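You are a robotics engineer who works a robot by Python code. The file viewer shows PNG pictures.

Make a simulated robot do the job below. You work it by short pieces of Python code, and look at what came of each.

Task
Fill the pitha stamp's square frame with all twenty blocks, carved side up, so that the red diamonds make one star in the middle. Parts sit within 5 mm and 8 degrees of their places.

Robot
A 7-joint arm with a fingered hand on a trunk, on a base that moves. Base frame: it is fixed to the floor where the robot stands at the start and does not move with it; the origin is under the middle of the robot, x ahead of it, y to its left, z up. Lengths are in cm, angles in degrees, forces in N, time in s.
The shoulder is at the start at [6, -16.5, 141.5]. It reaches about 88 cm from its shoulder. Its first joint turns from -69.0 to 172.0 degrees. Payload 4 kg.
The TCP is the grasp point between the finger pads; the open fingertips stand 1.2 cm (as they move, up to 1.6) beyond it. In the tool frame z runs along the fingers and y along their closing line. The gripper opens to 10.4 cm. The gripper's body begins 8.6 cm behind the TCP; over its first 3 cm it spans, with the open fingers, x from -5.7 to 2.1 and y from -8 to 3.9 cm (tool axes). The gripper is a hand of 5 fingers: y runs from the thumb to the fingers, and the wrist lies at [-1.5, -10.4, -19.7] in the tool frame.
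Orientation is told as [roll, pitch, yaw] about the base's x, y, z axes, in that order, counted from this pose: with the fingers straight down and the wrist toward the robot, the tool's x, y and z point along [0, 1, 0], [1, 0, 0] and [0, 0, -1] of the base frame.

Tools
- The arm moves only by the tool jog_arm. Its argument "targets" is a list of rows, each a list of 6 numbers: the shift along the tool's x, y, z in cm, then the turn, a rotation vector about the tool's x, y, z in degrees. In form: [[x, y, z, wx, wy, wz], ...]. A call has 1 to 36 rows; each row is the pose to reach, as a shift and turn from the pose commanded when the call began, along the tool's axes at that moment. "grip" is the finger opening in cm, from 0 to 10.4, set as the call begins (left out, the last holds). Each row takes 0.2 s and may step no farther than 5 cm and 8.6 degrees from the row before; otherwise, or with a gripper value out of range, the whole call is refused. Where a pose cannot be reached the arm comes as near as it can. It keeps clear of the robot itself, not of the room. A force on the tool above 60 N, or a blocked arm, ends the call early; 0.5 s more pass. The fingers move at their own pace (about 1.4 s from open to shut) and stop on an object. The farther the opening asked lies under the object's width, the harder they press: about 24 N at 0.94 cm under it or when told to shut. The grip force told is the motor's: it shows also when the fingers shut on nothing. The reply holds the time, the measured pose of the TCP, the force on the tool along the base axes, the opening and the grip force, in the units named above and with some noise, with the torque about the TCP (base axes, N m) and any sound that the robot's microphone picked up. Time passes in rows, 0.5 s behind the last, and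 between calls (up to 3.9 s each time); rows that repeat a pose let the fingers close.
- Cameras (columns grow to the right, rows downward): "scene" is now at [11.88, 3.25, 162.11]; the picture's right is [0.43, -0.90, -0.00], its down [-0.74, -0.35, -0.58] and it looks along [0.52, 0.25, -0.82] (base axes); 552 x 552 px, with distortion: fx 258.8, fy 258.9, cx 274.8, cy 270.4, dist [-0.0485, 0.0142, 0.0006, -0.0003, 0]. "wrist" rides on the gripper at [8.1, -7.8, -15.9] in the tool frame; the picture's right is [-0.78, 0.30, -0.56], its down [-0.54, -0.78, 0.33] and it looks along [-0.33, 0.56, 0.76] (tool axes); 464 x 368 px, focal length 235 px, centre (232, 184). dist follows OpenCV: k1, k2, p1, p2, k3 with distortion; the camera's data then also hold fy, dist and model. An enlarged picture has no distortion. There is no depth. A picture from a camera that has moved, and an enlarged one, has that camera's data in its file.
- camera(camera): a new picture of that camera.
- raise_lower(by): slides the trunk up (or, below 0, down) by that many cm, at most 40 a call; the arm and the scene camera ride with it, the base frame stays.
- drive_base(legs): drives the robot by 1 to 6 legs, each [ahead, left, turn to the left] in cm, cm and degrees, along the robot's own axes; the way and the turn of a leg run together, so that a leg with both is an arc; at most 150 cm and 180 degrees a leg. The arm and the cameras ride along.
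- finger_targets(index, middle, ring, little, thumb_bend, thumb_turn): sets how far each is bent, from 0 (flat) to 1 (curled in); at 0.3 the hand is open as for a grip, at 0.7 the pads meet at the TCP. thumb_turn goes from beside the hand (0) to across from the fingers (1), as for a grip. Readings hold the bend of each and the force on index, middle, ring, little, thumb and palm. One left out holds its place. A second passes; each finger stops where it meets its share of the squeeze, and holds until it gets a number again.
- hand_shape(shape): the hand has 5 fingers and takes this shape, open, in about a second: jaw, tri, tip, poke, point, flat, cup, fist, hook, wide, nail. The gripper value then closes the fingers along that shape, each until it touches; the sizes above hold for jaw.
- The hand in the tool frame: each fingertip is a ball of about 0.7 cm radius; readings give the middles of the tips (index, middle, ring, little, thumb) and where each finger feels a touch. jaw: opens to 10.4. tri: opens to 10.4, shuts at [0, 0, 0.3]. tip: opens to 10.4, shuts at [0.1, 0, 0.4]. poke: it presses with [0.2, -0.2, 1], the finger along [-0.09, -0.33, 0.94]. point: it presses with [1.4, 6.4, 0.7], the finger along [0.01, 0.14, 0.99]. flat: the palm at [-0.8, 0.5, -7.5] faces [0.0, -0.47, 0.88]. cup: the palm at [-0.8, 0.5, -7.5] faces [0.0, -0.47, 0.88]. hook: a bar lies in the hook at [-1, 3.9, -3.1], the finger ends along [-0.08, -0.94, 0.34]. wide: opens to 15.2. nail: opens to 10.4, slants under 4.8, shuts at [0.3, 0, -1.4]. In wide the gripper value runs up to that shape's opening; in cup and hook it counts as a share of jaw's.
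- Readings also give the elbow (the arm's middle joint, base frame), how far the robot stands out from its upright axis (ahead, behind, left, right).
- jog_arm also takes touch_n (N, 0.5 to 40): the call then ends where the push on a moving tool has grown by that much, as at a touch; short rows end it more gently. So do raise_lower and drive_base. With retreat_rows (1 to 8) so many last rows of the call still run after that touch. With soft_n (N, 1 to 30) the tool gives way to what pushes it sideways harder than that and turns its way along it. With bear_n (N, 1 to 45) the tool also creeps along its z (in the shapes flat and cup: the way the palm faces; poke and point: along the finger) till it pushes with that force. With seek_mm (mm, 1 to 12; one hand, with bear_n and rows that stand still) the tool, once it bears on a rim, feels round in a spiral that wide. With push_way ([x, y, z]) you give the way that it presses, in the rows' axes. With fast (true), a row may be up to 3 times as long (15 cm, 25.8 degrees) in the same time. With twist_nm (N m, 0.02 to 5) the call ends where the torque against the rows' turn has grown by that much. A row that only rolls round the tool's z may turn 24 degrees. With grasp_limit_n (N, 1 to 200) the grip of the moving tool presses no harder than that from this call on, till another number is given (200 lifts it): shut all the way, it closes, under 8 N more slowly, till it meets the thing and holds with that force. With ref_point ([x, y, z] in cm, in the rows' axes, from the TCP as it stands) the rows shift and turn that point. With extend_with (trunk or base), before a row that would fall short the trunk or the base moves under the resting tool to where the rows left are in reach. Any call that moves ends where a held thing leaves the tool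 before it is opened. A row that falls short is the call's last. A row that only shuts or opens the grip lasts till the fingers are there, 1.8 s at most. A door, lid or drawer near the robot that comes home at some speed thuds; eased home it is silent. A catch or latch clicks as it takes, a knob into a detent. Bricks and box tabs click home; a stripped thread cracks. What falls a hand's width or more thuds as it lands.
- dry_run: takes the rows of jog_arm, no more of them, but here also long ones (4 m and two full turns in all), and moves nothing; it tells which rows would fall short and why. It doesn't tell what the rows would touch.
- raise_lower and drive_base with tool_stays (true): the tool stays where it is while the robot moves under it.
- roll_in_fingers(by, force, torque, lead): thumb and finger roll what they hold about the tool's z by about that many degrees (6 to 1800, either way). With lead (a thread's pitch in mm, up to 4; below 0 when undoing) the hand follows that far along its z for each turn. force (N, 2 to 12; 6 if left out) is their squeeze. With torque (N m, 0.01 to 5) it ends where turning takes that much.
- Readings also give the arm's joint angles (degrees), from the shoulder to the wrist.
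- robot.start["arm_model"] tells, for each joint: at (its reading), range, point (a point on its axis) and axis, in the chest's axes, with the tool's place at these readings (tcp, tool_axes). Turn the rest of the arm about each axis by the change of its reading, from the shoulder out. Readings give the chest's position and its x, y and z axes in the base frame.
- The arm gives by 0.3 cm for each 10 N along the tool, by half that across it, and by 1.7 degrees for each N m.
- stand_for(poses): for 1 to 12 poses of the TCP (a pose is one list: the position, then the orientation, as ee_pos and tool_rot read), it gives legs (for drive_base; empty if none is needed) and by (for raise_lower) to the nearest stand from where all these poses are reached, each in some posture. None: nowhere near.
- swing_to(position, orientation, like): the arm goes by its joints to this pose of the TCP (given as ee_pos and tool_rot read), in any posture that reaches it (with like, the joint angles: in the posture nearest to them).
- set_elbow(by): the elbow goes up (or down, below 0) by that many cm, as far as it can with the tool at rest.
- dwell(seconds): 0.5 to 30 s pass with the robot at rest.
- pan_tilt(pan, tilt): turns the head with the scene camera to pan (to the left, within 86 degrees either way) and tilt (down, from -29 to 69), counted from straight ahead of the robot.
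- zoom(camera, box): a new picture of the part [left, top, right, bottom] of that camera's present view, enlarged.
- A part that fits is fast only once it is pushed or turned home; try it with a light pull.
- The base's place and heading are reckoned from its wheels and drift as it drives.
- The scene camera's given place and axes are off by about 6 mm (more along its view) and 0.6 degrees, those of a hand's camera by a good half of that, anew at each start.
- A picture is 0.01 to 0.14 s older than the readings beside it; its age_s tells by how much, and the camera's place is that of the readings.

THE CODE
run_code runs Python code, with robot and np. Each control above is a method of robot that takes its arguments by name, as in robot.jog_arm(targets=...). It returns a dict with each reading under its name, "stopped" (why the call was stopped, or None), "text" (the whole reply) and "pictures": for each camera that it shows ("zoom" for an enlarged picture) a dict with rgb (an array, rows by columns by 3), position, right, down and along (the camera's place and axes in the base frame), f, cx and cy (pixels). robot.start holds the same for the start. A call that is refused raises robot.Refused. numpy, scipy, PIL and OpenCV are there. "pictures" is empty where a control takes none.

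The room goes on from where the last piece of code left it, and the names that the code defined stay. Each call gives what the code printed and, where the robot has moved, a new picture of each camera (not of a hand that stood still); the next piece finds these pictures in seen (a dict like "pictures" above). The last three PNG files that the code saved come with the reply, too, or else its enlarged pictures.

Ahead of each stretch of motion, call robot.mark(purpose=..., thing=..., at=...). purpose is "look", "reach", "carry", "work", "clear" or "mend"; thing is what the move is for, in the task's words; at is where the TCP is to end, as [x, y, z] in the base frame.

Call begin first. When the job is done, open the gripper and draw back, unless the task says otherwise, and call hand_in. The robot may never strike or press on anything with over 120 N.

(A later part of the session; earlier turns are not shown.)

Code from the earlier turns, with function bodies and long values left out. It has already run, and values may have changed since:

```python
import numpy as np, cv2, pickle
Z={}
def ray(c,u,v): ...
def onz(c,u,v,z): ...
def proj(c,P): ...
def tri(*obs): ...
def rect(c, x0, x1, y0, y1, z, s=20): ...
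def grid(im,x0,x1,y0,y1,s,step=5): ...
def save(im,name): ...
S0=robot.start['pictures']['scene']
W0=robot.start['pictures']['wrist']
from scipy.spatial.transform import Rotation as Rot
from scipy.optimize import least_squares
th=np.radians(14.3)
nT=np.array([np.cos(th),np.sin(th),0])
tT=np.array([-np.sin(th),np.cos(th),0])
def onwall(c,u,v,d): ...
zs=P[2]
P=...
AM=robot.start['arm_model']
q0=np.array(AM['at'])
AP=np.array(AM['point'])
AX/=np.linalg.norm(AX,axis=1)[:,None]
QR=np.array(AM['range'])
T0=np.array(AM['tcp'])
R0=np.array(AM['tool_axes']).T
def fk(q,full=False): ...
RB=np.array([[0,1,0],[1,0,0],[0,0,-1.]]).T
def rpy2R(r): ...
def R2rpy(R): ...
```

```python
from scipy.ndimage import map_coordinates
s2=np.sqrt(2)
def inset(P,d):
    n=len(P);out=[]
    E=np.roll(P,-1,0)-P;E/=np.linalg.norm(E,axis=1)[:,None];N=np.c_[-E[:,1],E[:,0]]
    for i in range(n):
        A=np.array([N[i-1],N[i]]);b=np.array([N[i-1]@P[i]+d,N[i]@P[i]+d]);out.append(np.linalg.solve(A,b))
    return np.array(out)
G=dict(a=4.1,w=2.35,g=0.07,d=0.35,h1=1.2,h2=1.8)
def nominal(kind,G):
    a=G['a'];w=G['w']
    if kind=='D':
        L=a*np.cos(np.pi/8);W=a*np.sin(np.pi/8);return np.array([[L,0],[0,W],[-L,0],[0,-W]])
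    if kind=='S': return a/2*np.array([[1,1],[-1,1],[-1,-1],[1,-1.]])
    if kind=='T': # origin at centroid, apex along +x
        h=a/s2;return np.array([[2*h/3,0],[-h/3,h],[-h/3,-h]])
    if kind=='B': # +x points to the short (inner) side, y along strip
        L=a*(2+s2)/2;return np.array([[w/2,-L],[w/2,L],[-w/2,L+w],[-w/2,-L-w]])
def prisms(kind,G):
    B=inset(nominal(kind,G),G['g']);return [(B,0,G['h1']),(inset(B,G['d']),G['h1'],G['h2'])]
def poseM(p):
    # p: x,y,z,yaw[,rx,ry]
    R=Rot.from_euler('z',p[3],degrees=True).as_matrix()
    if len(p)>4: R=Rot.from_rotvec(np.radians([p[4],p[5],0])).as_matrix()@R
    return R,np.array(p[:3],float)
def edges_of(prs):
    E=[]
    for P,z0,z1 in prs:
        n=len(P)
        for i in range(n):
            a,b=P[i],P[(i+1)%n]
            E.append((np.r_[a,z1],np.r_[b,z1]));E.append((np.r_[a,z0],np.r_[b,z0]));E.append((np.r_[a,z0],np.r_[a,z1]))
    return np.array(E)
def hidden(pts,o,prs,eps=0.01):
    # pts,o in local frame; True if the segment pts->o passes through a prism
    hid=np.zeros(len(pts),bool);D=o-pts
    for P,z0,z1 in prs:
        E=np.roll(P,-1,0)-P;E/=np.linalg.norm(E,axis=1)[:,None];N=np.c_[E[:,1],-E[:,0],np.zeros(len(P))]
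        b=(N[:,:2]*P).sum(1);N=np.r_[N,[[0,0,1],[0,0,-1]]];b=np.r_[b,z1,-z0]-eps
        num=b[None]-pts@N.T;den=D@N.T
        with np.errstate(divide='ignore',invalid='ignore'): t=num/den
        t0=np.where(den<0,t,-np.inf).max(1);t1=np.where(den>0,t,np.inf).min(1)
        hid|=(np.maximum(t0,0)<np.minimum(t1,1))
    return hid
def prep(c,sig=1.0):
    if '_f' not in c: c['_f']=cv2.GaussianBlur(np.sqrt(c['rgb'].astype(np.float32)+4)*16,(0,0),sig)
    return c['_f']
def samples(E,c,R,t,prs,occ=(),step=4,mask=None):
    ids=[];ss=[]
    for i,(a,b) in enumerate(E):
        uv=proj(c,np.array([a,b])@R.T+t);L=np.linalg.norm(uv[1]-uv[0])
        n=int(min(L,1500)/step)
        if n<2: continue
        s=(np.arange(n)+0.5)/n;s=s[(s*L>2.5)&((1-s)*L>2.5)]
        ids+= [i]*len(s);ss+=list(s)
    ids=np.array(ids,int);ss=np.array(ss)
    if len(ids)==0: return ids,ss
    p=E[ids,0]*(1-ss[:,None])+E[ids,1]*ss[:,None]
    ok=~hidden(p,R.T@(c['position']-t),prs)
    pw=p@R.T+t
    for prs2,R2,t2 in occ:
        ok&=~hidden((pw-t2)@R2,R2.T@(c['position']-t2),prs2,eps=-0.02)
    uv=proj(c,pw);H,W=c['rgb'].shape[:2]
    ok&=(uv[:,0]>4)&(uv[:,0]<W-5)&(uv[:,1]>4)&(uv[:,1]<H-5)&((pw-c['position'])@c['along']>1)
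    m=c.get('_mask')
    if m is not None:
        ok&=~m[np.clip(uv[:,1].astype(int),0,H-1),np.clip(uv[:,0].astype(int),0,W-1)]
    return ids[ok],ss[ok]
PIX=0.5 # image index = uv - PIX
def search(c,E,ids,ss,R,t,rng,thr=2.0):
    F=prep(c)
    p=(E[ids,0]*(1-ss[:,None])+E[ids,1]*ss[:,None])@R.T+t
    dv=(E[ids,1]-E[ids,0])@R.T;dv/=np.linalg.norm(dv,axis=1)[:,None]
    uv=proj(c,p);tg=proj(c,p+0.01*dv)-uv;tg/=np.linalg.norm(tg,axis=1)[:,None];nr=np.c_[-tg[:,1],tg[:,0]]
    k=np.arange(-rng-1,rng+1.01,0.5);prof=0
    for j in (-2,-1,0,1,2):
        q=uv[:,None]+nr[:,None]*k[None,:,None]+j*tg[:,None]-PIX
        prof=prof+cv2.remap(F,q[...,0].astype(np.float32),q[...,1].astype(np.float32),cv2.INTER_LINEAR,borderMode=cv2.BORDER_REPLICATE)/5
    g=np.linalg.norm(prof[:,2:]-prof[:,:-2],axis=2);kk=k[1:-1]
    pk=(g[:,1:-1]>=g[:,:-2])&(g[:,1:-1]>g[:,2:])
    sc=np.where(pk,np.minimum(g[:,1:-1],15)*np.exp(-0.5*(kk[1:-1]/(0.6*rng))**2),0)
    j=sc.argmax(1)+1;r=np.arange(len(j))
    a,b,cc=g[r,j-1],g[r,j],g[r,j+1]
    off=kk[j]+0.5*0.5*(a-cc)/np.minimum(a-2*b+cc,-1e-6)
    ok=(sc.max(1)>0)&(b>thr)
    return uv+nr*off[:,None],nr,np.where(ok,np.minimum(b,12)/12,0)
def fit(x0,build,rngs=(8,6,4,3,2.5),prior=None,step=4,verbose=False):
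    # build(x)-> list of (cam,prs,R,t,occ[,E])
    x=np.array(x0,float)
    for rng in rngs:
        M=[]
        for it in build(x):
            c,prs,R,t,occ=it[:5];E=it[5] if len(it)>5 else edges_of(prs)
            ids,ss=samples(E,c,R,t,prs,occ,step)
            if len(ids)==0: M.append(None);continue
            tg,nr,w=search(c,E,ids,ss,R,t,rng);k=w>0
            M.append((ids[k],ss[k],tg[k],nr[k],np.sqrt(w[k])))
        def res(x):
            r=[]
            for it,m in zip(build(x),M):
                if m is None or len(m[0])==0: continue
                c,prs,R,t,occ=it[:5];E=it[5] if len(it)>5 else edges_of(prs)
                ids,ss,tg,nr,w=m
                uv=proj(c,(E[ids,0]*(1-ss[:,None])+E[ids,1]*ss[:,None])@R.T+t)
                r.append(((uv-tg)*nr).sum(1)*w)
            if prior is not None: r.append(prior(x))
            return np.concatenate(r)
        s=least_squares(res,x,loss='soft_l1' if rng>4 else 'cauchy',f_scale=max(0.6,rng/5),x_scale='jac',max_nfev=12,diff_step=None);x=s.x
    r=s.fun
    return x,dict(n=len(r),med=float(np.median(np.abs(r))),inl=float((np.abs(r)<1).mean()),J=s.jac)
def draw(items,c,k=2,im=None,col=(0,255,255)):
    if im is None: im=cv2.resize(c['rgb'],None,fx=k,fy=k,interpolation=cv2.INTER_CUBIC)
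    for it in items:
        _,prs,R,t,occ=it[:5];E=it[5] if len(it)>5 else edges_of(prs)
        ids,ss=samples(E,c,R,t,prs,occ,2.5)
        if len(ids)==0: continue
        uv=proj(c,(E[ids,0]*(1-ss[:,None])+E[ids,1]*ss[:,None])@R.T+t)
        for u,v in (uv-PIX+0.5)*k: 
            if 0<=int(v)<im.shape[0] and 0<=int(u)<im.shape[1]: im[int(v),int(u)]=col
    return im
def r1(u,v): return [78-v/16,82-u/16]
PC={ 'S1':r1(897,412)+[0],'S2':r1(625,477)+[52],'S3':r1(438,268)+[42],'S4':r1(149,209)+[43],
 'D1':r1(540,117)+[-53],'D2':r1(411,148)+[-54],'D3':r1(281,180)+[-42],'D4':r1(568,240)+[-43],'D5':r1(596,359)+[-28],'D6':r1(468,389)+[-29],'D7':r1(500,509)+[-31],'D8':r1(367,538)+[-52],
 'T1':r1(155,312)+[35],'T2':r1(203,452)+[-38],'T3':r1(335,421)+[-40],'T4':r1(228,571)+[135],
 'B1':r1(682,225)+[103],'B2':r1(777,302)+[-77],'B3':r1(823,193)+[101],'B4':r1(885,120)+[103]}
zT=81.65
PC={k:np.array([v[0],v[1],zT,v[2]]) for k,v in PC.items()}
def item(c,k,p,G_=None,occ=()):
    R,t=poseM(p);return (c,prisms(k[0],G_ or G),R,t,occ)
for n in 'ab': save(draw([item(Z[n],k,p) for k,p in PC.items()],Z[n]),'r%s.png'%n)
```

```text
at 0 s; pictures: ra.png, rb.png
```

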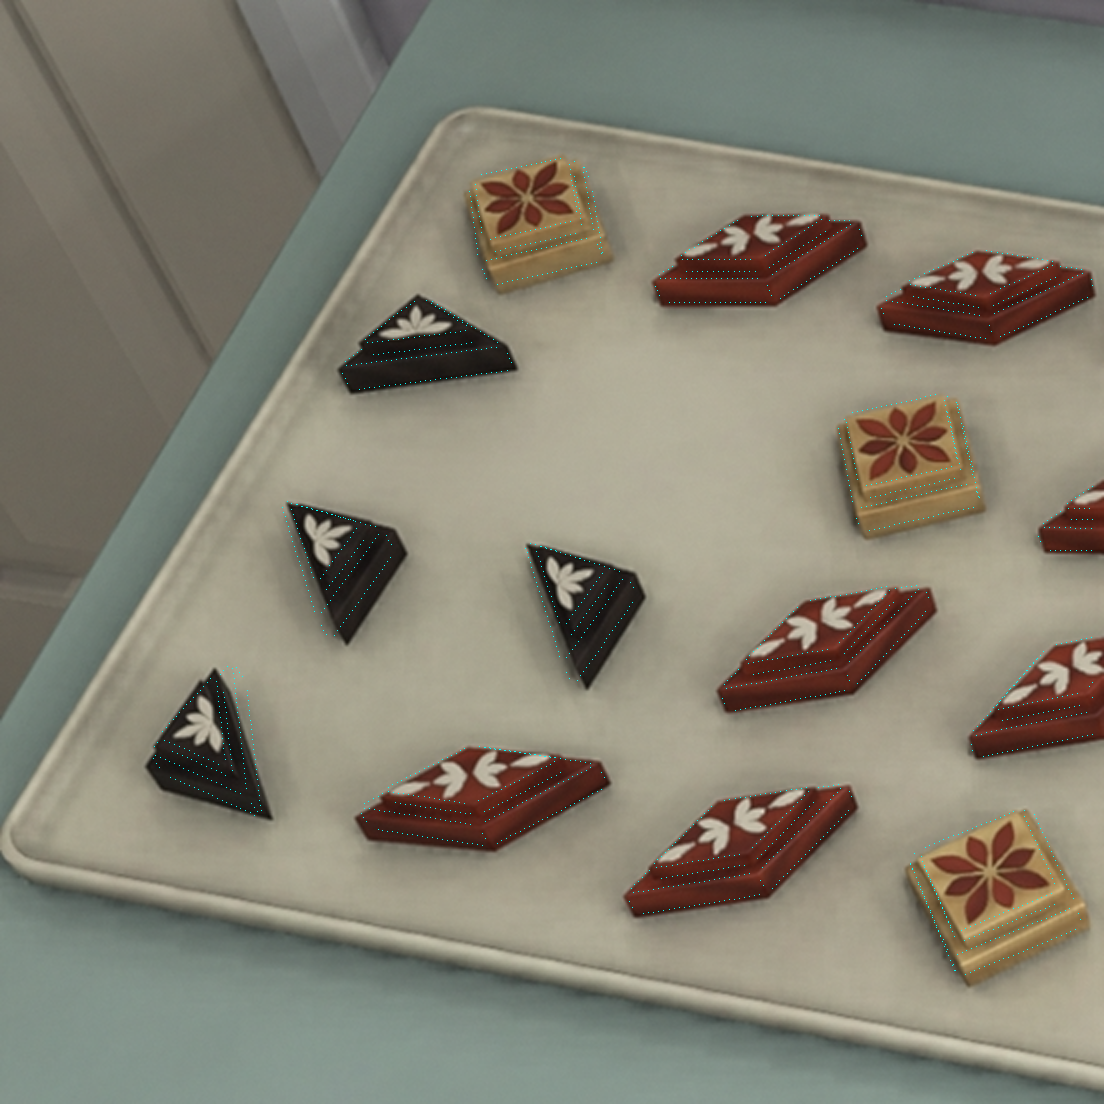

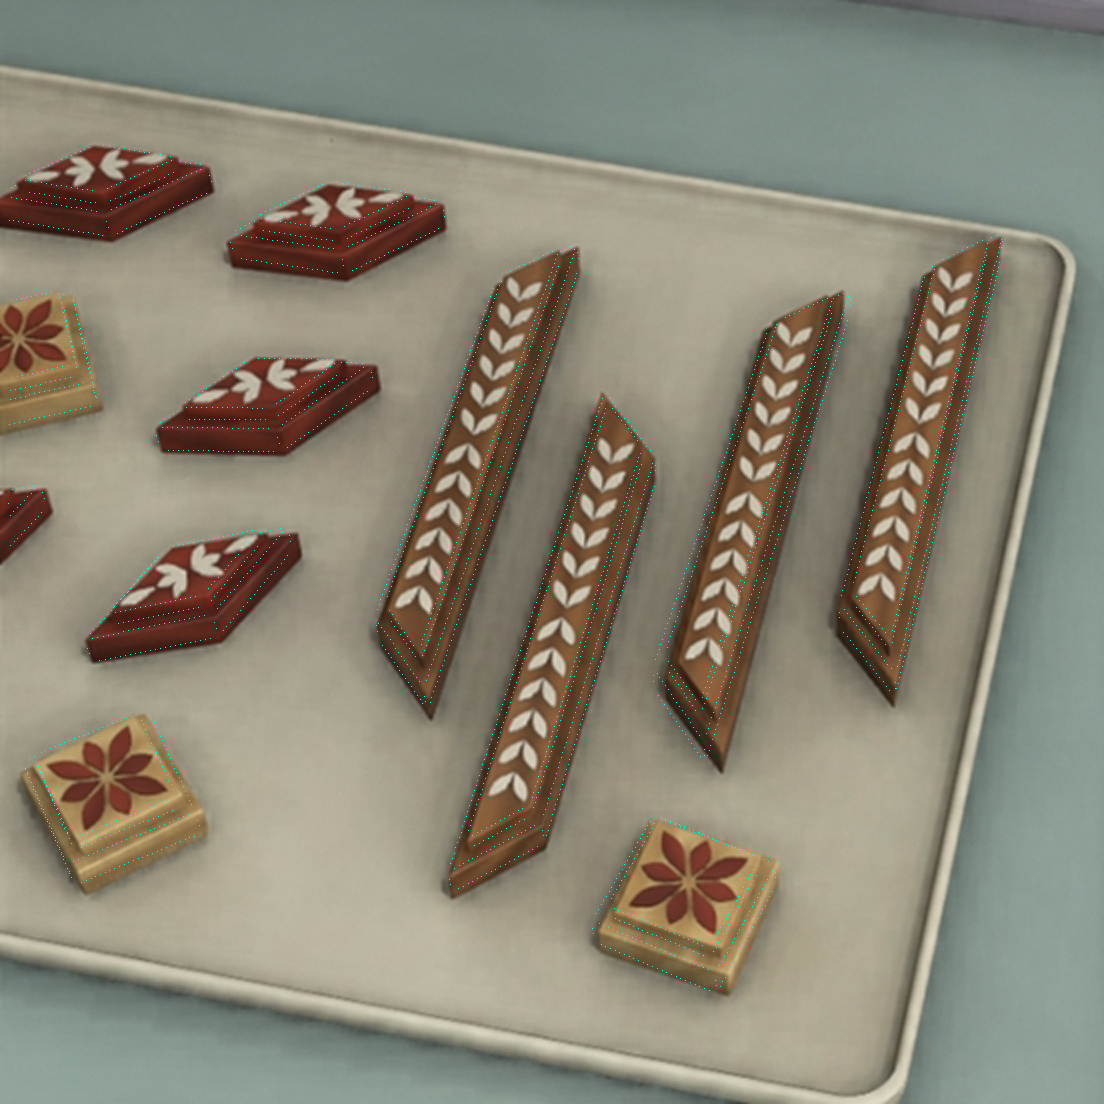

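```python
import time
def fit_piece(k,p,cams,rngs=(8,6,4,3),freez=False,occ=()):
    def b(x):
        q=[x[0],x[1],x[3] if freez else p[2],x[2]]
        return [item(c,k,q,occ=occ) for c in cams]
    x,i=fit([p[0],p[1],p[3]]+([p[2]] if freez else []),b,rngs)
    return np.array([x[0],x[1],x[3] if freez else p[2],x[2]]),i
t0=time.time()
PC['T4'][3]+=8;PC['T4'][1]+=0.2
for k in PC:
    PC[k],i=fit_piece(k,PC[k],[Z['a'],Z['b']]);print(k,PC[k],i['n'],round(i['med'],2),round(i['inl'],2))
print(time.time()-t0)
def camadj(c,d):
    prep(c);c2=dict(c);R=Rot.from_rotvec(np.radians(d[3:6])).as_matrix()
    c2['position']=c['position']+d[:3]
    for n in('right','down','along'): c2[n]=R@c[n]
    return c2
GK=['a','w','g','d','h1','h2']
ks=['S1','S2','S3','D4','D5','D6','D7','D8','T3','T2','B1','B2','B3','B4']
def inview(c,p,m=0):
    uv=proj(c,p[:3])[0];H,W=c['rgb'].shape[:2];return -m<uv[0]<W+m and -m<uv[1]<H+m
pairs=[(n,k) for n in ['a','b','w1','w2','w4','w5','w6'] for k in ks if inview(Z[n],PC[k],30)]
def bj(x):
    G_=dict(zip(GK,x[:6]));z=x[6];d=x[7:13];out=[]
    C={n:(camadj(Z[n],d) if n[0]=='w' else Z[n]) for n in set(p[0] for p in pairs)}
    PR={kk:prisms(kk,G_) for kk in 'DSTB'}
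    for n,k in pairs:
        i=13+3*ks.index(k);R,t=poseM([x[i],x[i+1],z,x[i+2]]);out.append((C[n],PR[k[0]],R,t,()))
    return out
x0=np.r_[[G[k] for k in GK],zT,np.zeros(6),np.concatenate([PC[k][[0,1,3]] for k in ks])]
t0=time.time()
xj,i=fit(x0,bj,rngs=(8,5,3,2.5),prior=lambda x:np.r_[x[7:10]/0.3,x[10:13]/0.3],step=6)
print(time.time()-t0,xj[:13].round(3),i['n'],i['med'],i['inl'])
print(dict(zip(GK,xj[:6].round(3))))
its=bj(xj)
for n in ['w4','w6','b']:
    I=[it for it,p in zip(its,pairs) if p[0]==n];save(draw(I,I[0][0]),'r%s.png'%n)
```

```text
S1 [52.21 25.83 81.65  4.99] 151 0.82 0.6
S2 [48.13 42.78 81.65 57.56] 238 0.46 0.69
S3 [61.02 54.31 81.65 43.36] 184 0.36 0.73
S4 [64.72 72.32 81.65 49.51] 96 0.46 0.82
D1 [ 70.61  48.03  81.65 -53.08] 100 0.75 0.61
D2 [ 68.64  56.28  81.65 -51.63] 189 0.75 0.58
D3 [ 66.67  64.25  81.65 -41.16] 97 1.25 0.46
D4 [ 62.89  46.45  81.65 -42.84] 131 0.61 0.63
D5 [ 55.47  44.62  81.65 -29.87] 188 0.69 0.66
D6 [ 53.72  52.66  81.65 -31.94] 124 0.83 0.61
D7 [ 46.19  50.73  81.65 -31.84] 123 0.52 0.64
D8 [ 44.35  58.95  81.65 -49.26] 110 0.96 0.52
T1 [58.54 72.4  81.65 36.69] 82 0.43 0.67
T2 [ 49.86  68.96  81.65 -35.52] 67 0.34 0.82
T3 [ 51.76  60.82  81.65 -37.14] 70 0.4 0.83
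T4 [ 42.02  67.57  81.65 143.49] 93 0.34 0.75
B1 [ 63.63  39.15  81.65 103.54] 335 0.72 0.61
B2 [ 58.95  33.37  81.65 -76.89] 345 0.82 0.6
B3 [ 66.05  30.53  81.65 101.9 ] 302 1.06 0.47
B4 [ 70.67  26.7   81.65 103.32] 296 0.53 0.63
3.5668976306915283
36.196258544921875 [ 4.1   2.35  0.06  0.37  1.32  1.95 82.31 -0.1  -0.03 -0.02 -0.13 -0.54 -0.09] 4138 0.5392856148421166 0.7039632672788787
{'a': np.float64(4.099), 'w': np.float64(2.355), 'g': np.float64(0.063), 'd': np.float64(0.373), 'h1': np.float64(1.32), 'h2': np.float64(1.948)}
at 0 s; pictures: rw4.png, rw6.png, rb.png
```

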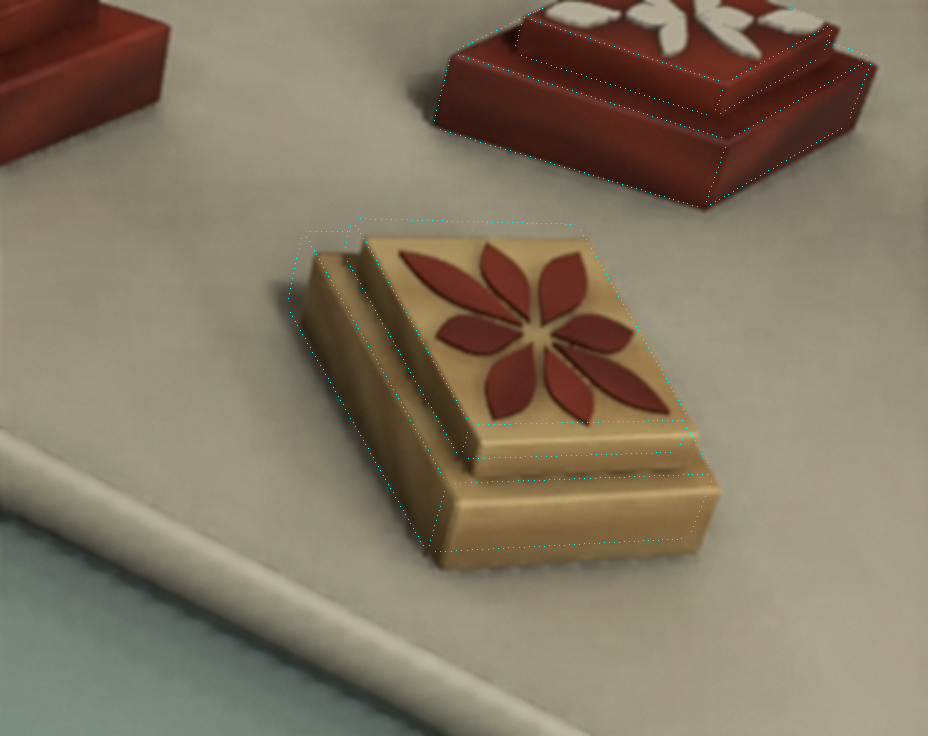

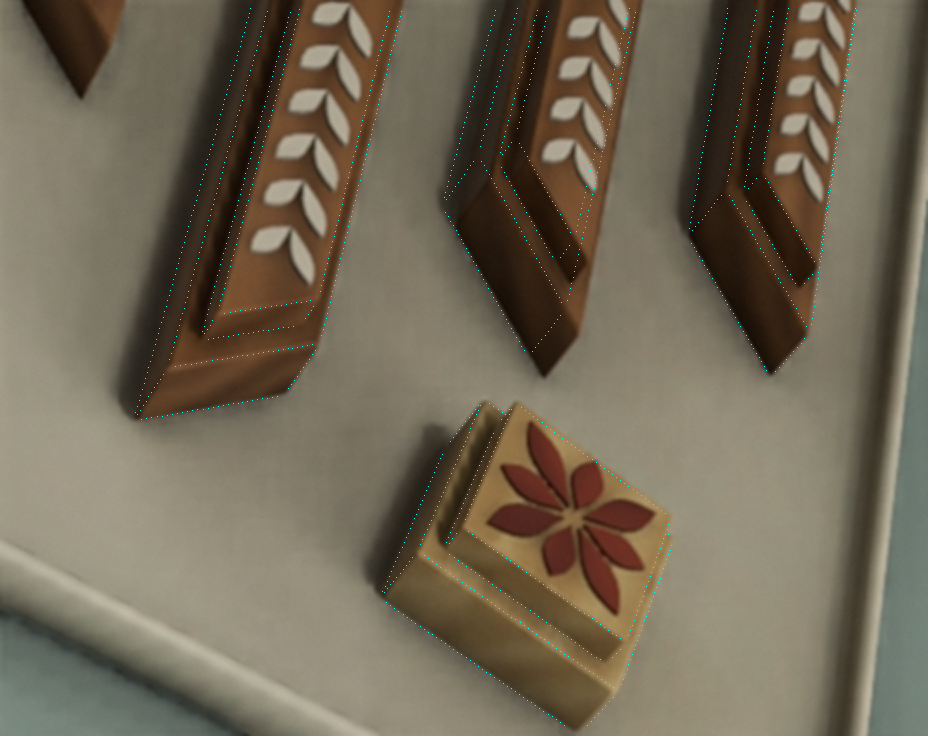

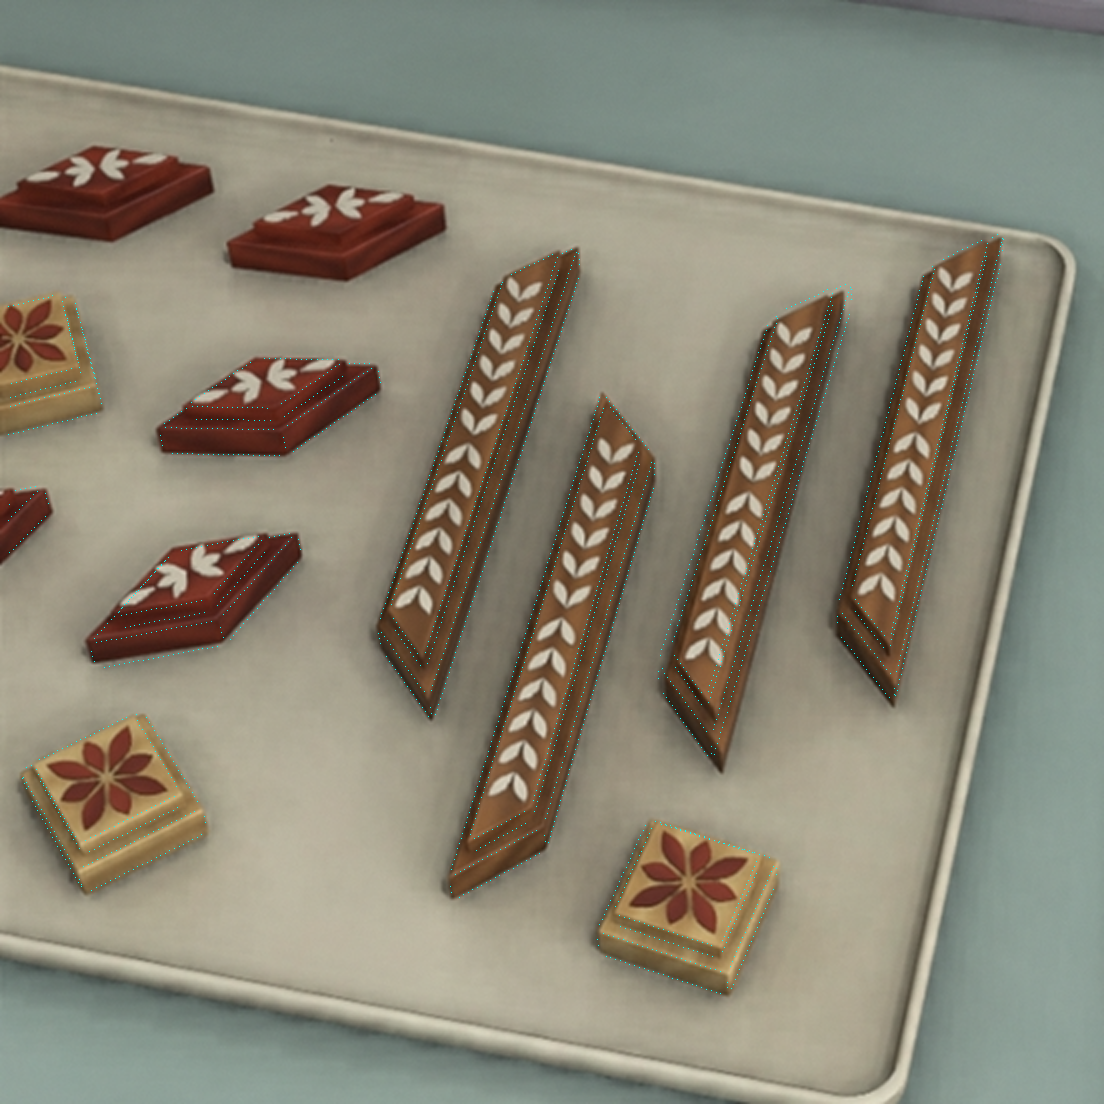

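```python
G.update(dict(zip(GK,xj[:6])))
def nt(P): return np.array([P@nT,P@tT,P[2]])
P,e=tri((S0,257,439),(W0,119,314));print('button',P,e)
zb=P[2]
for uv in [(238,436),(255,423),(300,445),(318,470)]: print('base rim',onz(S0,*uv,zb))
for uv in [(353,404),(487,427),(191,344)]: print('floor s',nt(onz(S0,*uv,0)))
for uv in [(221,259),(221,222),(0,166),(120,203)]: print('floor w',nt(onz(W0,*uv,0)))
za=robot.zoom(camera='wrist',box=[0,120,300,330])
zb_=robot.zoom(camera='scene',box=[100,280,400,520])
```

```text
button [12.33 11.97 27.88] [0.32, 0.32]
base rim [ 9.39 20.1  27.88]
base rim [17.16 15.68 27.88]
base rim [18.03 -6.   27.88]
base rim [ 12.98 -16.21  27.88]
floor s [ 41.88 -39.31   0.  ]
floor s [  43.38 -112.98    0.  ]
floor s [57.39 63.92  0.  ]
floor w [ 42.82 -42.13   0.  ]
floor w [ 63.37 -39.33   0.  ]
floor w [59.78 60.26  0.  ]
floor w [58.26 15.77  0.  ]
at 0 s; pictures: 015_zoom.png, 016_zoom.png
```

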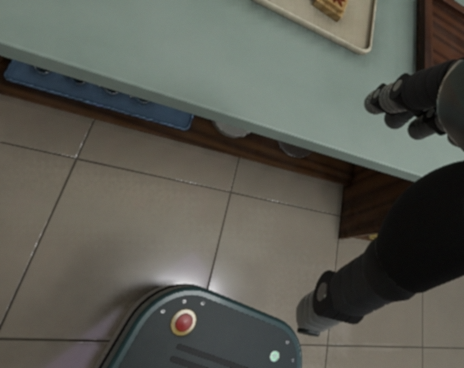

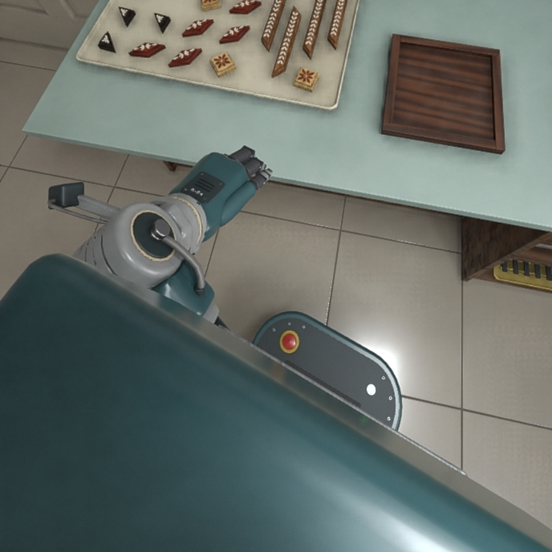

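```python
zt=robot.zoom(camera='wrist',box=[175,265,252,326])['pictures']['zoom']
zi=robot.zoom(camera='wrist',box=[225,140,302,201])['pictures']['zoom']
save(cv2.resize(np.hstack([zt['rgb'],zi['rgb']]),None,fx=1.5,fy=1.5,interpolation=cv2.INTER_CUBIC),'r1.png')
FG=dict(I=9.37,Wd=1.6,hr=1.2,hb=0.6)
def frame_model(FG):
    I,Wd,hr,hb=FG['I'],FG['Wd'],FG['hr'],FG['hb'];O=I+Wd
    def box(x0,x1,y0,y1): return np.array([[x0,y0],[x1,y0],[x1,y1],[x0,y1]])
    prs=[(box(I,O,-O,O),-hb,hr),(box(-O,-I,-O,O),-hb,hr),(box(-O,O,I,O),-hb,hr),(box(-O,O,-O,-I),-hb,hr),(box(-O,O,-O,O),-hb,0)]
    E=edges_of([(box(-I,I,-I,I),0,hr),(box(-O,O,-O,O),-hb,hr)])
    return prs,E
def fitem(c,p,FG_=None,occ=()):
    prs,E=frame_model(FG_ or FG);R,t=poseM(p);return (c,prs,R,t,occ,E)
zr=83.75
cs=np.array([onz(Z['f'],*uv,zr) for uv in [(104,68),(468,122),(486,465),(67,399)]]);print(cs,cs.mean(0))
FK=['I','Wd','hr','hb']
def bf(x):
    return [fitem(Z['f'],[x[0],x[1],82.0+x[6],x[2]],dict(zip(FK,x[3:7])))]
x,i=fit(np.r_[cs.mean(0)[:2],15,9.37,1.6,1.2,0.6],bf,rngs=(8,5,3,2.5));print(x,i['n'],i['med'],i['inl'])
FG=dict(zip(FK,x[3:7]));FP=np.array([x[0],x[1],82.0+x[6],x[2]])
save(draw(bf(x),Z['f']),'r2.png')
```

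```text
[[ 69.27  13.77  83.75]
 [ 74.89  -7.47  83.75]
 [ 53.71 -13.19  83.75]
 [ 47.78   7.97  83.75]] [61.41  0.27 83.75]
[61.25  0.28 15.01  9.33  1.65  1.06  0.96] 995 0.2764900425655944 0.9195979899497487
at 0 s; pictures: r1.png, r2.png
```

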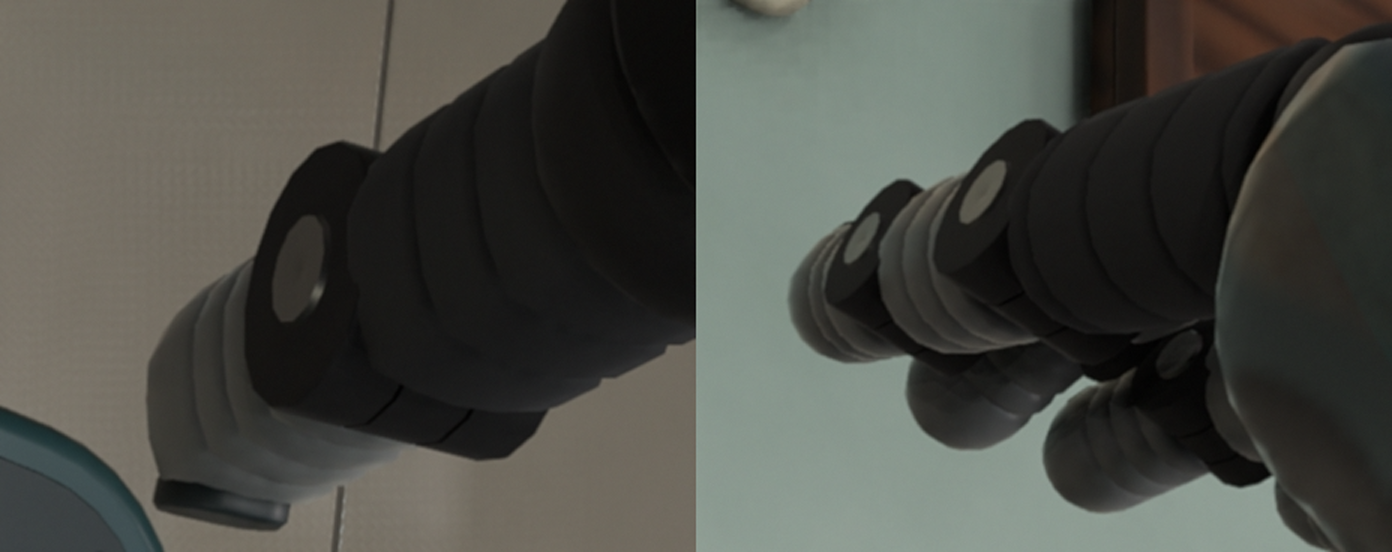

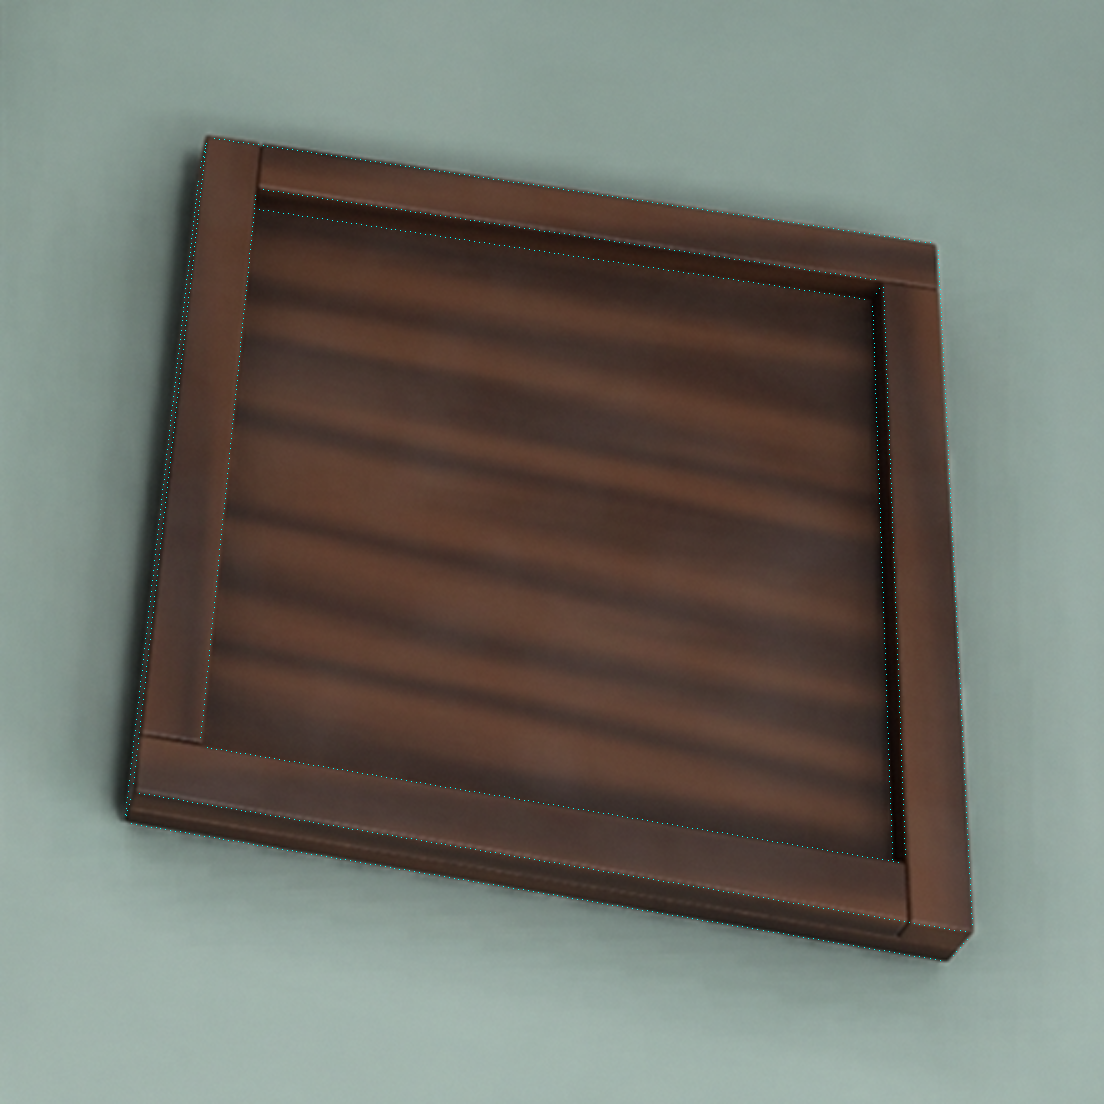

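```python
pz,Rz0,ptz,_=fk(np.zeros(7),True);SH=ptz[1];WT=Rz0.T@(ptz[5]-pz);print(WT)
e_=np.array([2.0,0,-34.0]);f_=np.array([-2.0,0,-32.0])
def Ry(a): return Rot.from_euler('y',a,degrees=True).as_matrix()
def Rzd(a): return Rot.from_euler('z',a,degrees=True).as_matrix()
q4s=np.linspace(8,144,300);d4=np.array([np.linalg.norm(e_+Ry(-a)@f_) for a in q4s])
def ik_all(p,R,phis=np.arange(-180,180,5.)):
    # chest frame
    W=p+R@WT-SH;d=np.linalg.norm(W)
    if d>d4.max() or d<d4.min(): return None
    q4=np.interp(-d,-d4,q4s);w=e_+Ry(-q4)@f_
    u=W/d;v=w/np.linalg.norm(w);ax=np.cross(v,u);Ra=Rot.from_rotvec(ax/np.linalg.norm(ax)*np.arccos(np.clip(v@u,-1,1)))
    R3=Rot.from_rotvec(np.radians(phis)[:,None]*u)*Ra
    a=-R3.as_euler('YXZ',degrees=True);el=R3.apply(e_)+SH
    Rw=(R3*Rot.from_euler('y',-q4,degrees=True)).inv()*Rot.from_matrix(R@Rz0.T)
    b=-Rw.as_euler('ZYZ',degrees=True)
    wrap=lambda x:(x+180)%360-180
    out=[]
    for aa in (a,np.c_[wrap(a[:,0]+180),wrap(180-a[:,1]),wrap(a[:,2]+180)]):
        for bb in (b,np.c_[wrap(b[:,0]+180),-b[:,1],wrap(b[:,2]+180)]):
            out.append(np.c_[aa,np.full(len(a),q4),bb,el])
    return np.concatenate(out)
def margin(Q): return np.minimum(Q[:,:7]-QR[:,0],QR[:,1]-Q[:,:7])
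Q=ik_all(T0,R0);print(Q[np.abs(Q[:,:7]-q0).sum(1).argmin()],q0)
def best(P,yaw,st,branch=-1):
    # st: n,t,heading(base),chest z
    c=st[0]*nT+st[1]*tT+np.array([0,0,st[3]]);Rc=Rzd(st[2])
    Q=ik_all(Rc.T@(P-c),Rc.T@rpy2R([0,0,yaw]))
    if Q is None: return -99,None
    m=margin(Q);m[:,3]=np.minimum(Q[:,3]-15,144-Q[:,3]);m=m.min(1)
    ok=(Q[:,9]+st[3]>96)&(Q[:,5]*branch>0)&(Q[:,1]<90)&(Q[:,9]<5)
    m=np.where(ok,m,-90);j=m.argmax();return m[j],Q[j]
pts={'Fnr':[53,-9],'Ffr':[70,-5],'Fnl':[53,7],'Ffl':[68,9],'B4':PC['B4'][:2],'S1':PC['S1'][:2],'S2':PC['S2'][:2],'D1':PC['D1'][:2],'D3':PC['D3'][:2],'S4':PC['S4'][:2],'T4':PC['T4'][:2]}
yaws=np.arange(-120,211,10)
def show(st):
    print('stand',st)
    print('     '+''.join('%-3d'%(y//10) if y%30==0 else '' for y in yaws))
    for k,p in pts.items():
        print('%-5s'%k+''.join('#' if m>10 else '+' if m>0 else '.' for m in [best(np.r_[p,85],y,st)[0] for y in yaws]))
for st in [(14,28,14.3,126),(14,25,35,126),(14,25,35,135),(12,20,45,126)]: show(st)
```

```text
[ -1.5  -10.44 -19.73]
[ -8.48 -11.97 -75.5  104.52 -47.18 -97.79  60.77   1.62  -7.57 -32.58] [ -6.79 -11.54 -76.59 104.53 -45.7  -99.11  62.06]
stand (14, 28, 14.3, 126)
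     -12-9 -6 -3 0  3  6  9  12 15 18 21 
Fnr  ##################################
Ffr  ####################+.............
Fnl  +++##############################+
Ffl  ##########################++..+###
B4   #########################+........
S1   ++..++############################
S2   ##+..++###########################
D1   ......+################...........
D3   ............++######..............
S4   ..................................
T4   ...........+++#############++.....
stand (14, 25, 35, 126)
     -12-9 -6 -3 0  3  6  9  12 15 18 21 
Fnr  ##################################
Ffr  #######################+......+###
Fnl  ##################################
Ffl  ##################################
B4   ##################################
S1   ##+++++###########################
S2   ###++..++#########################
D1   ....######################........
D3   .........##############+..........
S4   ............+########.............
T4   ......+++#######################+.
stand (14, 25, 35, 135)
     -12-9 -6 -3 0  3  6  9  12 15 18 21 
Fnr  ##################################
Ffr  ####################+.............
Fnl  ##################################
Ffl  #############################+####
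B4   ##########################+.......
S1   ##++##############################
S2   ###++++###########################
D1   ......##################..........
D3   ...........+#########.............
S4   ..................................
T4   ........++###################+....
stand (12, 20, 45, 126)
     -12-9 -6 -3 0  3  6  9  12 15 18 21 
Fnr  ##################################
Ffr  ##########################+++#####
Fnl  ##################################
Ffl  ##################################
B4   ##################################
S1   ###++.++##########################
S2   ###++..++#########################
D1   ....+#####################........
D3   ..........#############...........
S4   ..............+####+..............
T4   ......++######################+...
at 0 s; pictures: none, as the robot has not moved
```

```python
for n_,k in enumerate(ks):
    pass
G=dict(a=4.1,w=2.355,g=0.063,d=0.373,h1=1.3,h2=1.93)
zT=82.31
def cscore(items):
    s=0;n=0
    for it in items:
        c,prs,R,t,occ=it[:5]
    return s
# re-seat all poses on the new tray height from the scene views
for k in PC:
    p=PC[k].copy();o=S0['position'];P=np.r_[p[:2],p[2]+1.0];P=o+(P-o)*((zT+1.0-o[2])/(P[2]-o[2]));PC[k]=np.r_[P[:2],zT,p[3]]
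    PC[k],i=fit_piece(k,PC[k],[Z['a'],Z['b']],rngs=(5,4,3));print(k,PC[k],nt(PC[k][:3])[:2],round(i['inl'],2))
def slots(G):
    a,w=G['a'],G['w'];S={};L=a*(2+s2)/2
    for nm,ang in dict(f=0,l=90,n=180,r=270).items():
        u=np.array([np.cos(np.radians(ang)),np.sin(np.radians(ang))])
        S['B'+nm]=np.r_[u*(L+w/2),ang+180];S['T'+nm]=np.r_[u*(L-a/s2/3),ang+180]
    for nm,sx,sy in [('fl',1,1),('nl',-1,1),('nr',-1,-1),('fr',1,-1)]: S['S'+nm]=np.array([sx*(L-a/2),sy*(L-a/2),0])
    for j in range(8):
        ang=22.5+45*j;S['D%d'%j]=np.r_[a*np.cos(np.pi/8)*np.array([np.cos(np.radians(ang)),np.sin(np.radians(ang))]),ang]
    return S
SL=slots(G)
def slotw(s,FP):
    R,t=poseM(FP);return np.r_[R@np.r_[SL[s][:2],0]+t,FP[3]+SL[s][2]]
poses=[(PC['B1'],103),(PC['B2'],103),(PC['B3'],102),(PC['B4'],-77),(PC['S1'],5),(PC['S2'],57),(PC['S4'],50),(PC['T1'],37),(PC['T2'],-35),(PC['T3'],-37),(PC['T4'],143),(PC['T4'],-37),(PC['D1'],60),(PC['D1'],15),(PC['D3'],26),(PC['D3'],71),(PC['D8'],63),
 (slotw('Bn',FP),15),(slotw('Bf',FP),15),(slotw('Br',FP),105),(slotw('Bl',FP),105),(slotw('Sfr',FP),15),(slotw('Tr',FP),105),(slotw('Tl',FP),-75),(slotw('D7',FP),60)]
out=[]
for n_ in (13,16):
  for t_ in (18,24,30):
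    for h in (20,30,40):
      for zc in (122,128):
        ms=[best(np.r_[p[:2],86],y,(n_,t_,h,zc))[0] for p,y in poses];out.append((min(ms),n_,t_,h,zc,int(np.argmin(ms)),np.sort(ms)[:4]))
out.sort(key=lambda x:-x[0])
for o in out[:14]: print(o)
```

```text
S1 [51.81 25.64 82.31  4.56] [56.54 12.05] 0.68
S2 [47.72 42.34 82.31 57.06] [56.7  29.24] 0.72
S3 [60.62 53.91 82.31 43.55] [72.06 37.26] 0.74
S4 [64.3  71.77 82.31 50.06] [80.03 53.67] 0.72
D1 [ 69.95  47.75  82.31 -51.01] [79.58 28.99] 0.76
D2 [ 68.09  55.76  82.31 -51.66] [79.75 37.21] 0.77
D3 [ 66.22  63.8   82.31 -41.71] [79.92 45.47] 0.72
D4 [ 62.54  45.98  82.31 -43.16] [71.96 29.11] 0.69
D5 [ 55.12  44.21  82.31 -30.35] [64.34 29.22] 0.79
D6 [ 53.27  52.21  82.31 -31.45] [64.51 37.44] 0.83
D7 [ 45.84  50.26  82.31 -31.76] [56.83 37.38] 0.78
D8 [ 43.98  58.48  82.31 -48.19] [57.06 45.8 ] 0.81
T1 [58.06 71.72 82.31 37.15] [73.98 55.15] 0.9
T2 [ 49.5   68.33  82.31 -35.54] [64.85 53.98] 0.96
T3 [ 51.39  60.27  82.31 -37.09] [64.69 45.71] 0.97
T4 [ 41.77  67.06  82.31 143.63] [57.04 54.66] 0.88
B1 [ 63.25  38.85  82.31 103.59] [70.89 22.03] 0.72
B2 [ 58.58  33.12  82.31 -76.6 ] [64.94 17.62] 0.7
B3 [ 65.39  30.15  82.31 103.11] [70.81 13.06] 0.61
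B4 [ 70.2   26.51  82.31 103.32] [74.58  8.35] 0.65
(np.float64(11.38141413981657), 13, 24, 40, 128, 4, array([11.38, 13.31, 15.44, 19.67]))
(np.float64(10.881166646903011), 16, 30, 30, 128, 4, array([10.88, 11.36, 14.48, 16.93]))
(np.float64(8.613141187958576), 16, 30, 40, 128, 4, array([ 8.61, 11.  , 13.14, 15.97]))
(np.float64(7.6175418473495995), 16, 24, 40, 128, 4, array([ 7.62, 12.89, 15.51, 15.59]))
(np.float64(7.4398307220880895), 13, 30, 30, 122, 4, array([ 7.44, 12.37, 14.5 , 15.43]))
(np.float64(4.56218769168126), 13, 30, 40, 122, 4, array([ 4.56, 10.14, 12.59, 17.99]))
(np.float64(3.502966315310289), 13, 24, 40, 122, 4, array([ 3.5 , 12.6 , 13.7 , 16.99]))
(np.float64(3.1278757207746892), 13, 30, 20, 122, 8, array([ 3.13,  3.22, 11.37, 16.06]))
(np.float64(3.0291046960764056), 13, 24, 30, 122, 8, array([ 3.03,  3.73,  7.25, 17.56]))
(np.float64(2.941373578395826), 16, 30, 30, 122, 4, array([ 2.94,  9.63, 11.27, 14.95]))
(np.float64(2.764961459226896), 16, 30, 20, 122, 11, array([ 2.76,  4.66,  6.59, 14.49]))
(np.float64(2.7352050373908128), 16, 24, 30, 122, 4, array([ 2.74,  3.44,  4.9 , 12.87]))
(np.float64(2.4981893978590506), 16, 30, 20, 128, 8, array([ 2.5 ,  2.8 , 14.15, 15.94]))
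(np.float64(1.3843175092563769), 16, 24, 30, 128, 8, array([ 1.38,  1.97, 10.7 , 17.24]))
at 0 s; pictures: none, as the robot has not moved
```

```python
LOG=[]
def st(r,full=False):
    global last
    last=r;LOG.append({k:v for k,v in r.items() if k!='pictures'})
    if full: print(r['text'])
    else: print('t%.1f'%r['time'],'stop:',r['stopped'],'pos',r['ee_pos'],'rot',r['tool_rot'],'F',r['contact_force'],'gap',r['finger_gap'],'grip',r['grip_force'],'ff',r['finger forces'])
    return r
tgt=15*nT+28*tT;d=tgt[:2]-np.array([0.39,0.19]);a=np.radians(33)
V=np.array([[np.sin(a),-(1-np.cos(a))],[1-np.cos(a),np.sin(a)]])/a
leg=np.linalg.solve(V,d);print(tgt,leg)
robot.mark(purpose='reach',thing='border strip',at=[63.2,38.9,88])
st(robot.drive_base(legs=[[float(leg[0]),float(leg[1]),33.0]]),True)
if not last['stopped']:
    st(robot.raise_lower(by=-13))
    st(robot.pan_tilt(pan=-25,tilt=54),True)
```

```text
[ 7.62 30.84  0.  ] [15.85 27.71]
time: 2.6
ee_pos: [13.04, 61.33, 100.25]
tool_rot: [-0.1, 0.0, 33.0]
contact_force: [-0.5, -0.2, -0.5]
ft_torque: [0.02, -0.01, -0.02]
finger_gap: 10.37
grip_force: 0.0
shape: jaw
bend: [0.3, 0.3, 0.3, 0.3, 0.3, 0.97]
finger forces: [0.1, 0.1, 0.0, 0.0, 0.1, 0.0]
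fingertips: [[0.56, 5.79, 0.34], [-1.07, 5.94, 0.34], [-2.78, 5.95, -0.06], [-4.26, 5.72, -1.84], [0.02, -5.95, 0.19]]
joint angles: [-6.8, -11.6, -76.6, 104.5, -45.7, -99.1, 62.1]
elbow: [13.36, 25.71, 108.89]
trunk travel left (down, up): [-91.0, 0.0]
robot x, y, heading: [6.68, 30.35, 32.9]
stands out: [29.3, 24.0, 26.1, 24.0]
chest position: [7.09, 30.65, 141.39]
chest axes: [[0.8391, 0.544, -0.0004], [-0.544, 0.8391, -0.0004], [0.0001, 0.0006, 1.0]]
head pan, tilt: [25.4, 54.8]
t4.8 stop: None pos [13.05, 61.39, 87.2] rot [-0.1, 0.0, 33.0] F [0.0, -0.5, -0.2] gap 10.37 grip 0.2 ff [0.0, 0.0, 0.0, 0.0, 0.0, 0.0]
time: 6.4
ee_pos: [13.13, 61.35, 87.15]
tool_rot: [-0.1, 0.0, 33.0]
contact_force: [-0.1, -0.2, -0.9]
ft_torque: [0.01, -0.02, -0.01]
finger_gap: 10.37
grip_force: 0.1
shape: jaw
bend: [0.3, 0.3, 0.3, 0.3, 0.3, 0.97]
finger forces: [0.0, 0.1, 0.1, 0.1, 0.0, 0.0]
fingertips: [[0.56, 5.79, 0.34], [-1.07, 5.94, 0.34], [-2.78, 5.95, -0.06], [-4.26, 5.72, -1.84], [0.02, -5.95, 0.19]]
joint angles: [-6.8, -11.5, -76.5, 104.6, -45.7, -99.1, 62.0]
elbow: [13.3, 25.62, 96.12]
trunk travel left (down, up): [-78.0, 13.0]
robot x, y, heading: [6.68, 30.38, 32.9]
stands out: [29.3, 24.0, 26.0, 24.0]
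chest position: [7.01, 30.78, 128.48]
chest axes: [[0.839, 0.5441, -0.0002], [-0.5441, 0.839, 0.0], [0.0002, 0.0001, 1.0]]
head pan, tilt: [-24.9, 54.0]
at 6 s; pictures: scene, wrist
```

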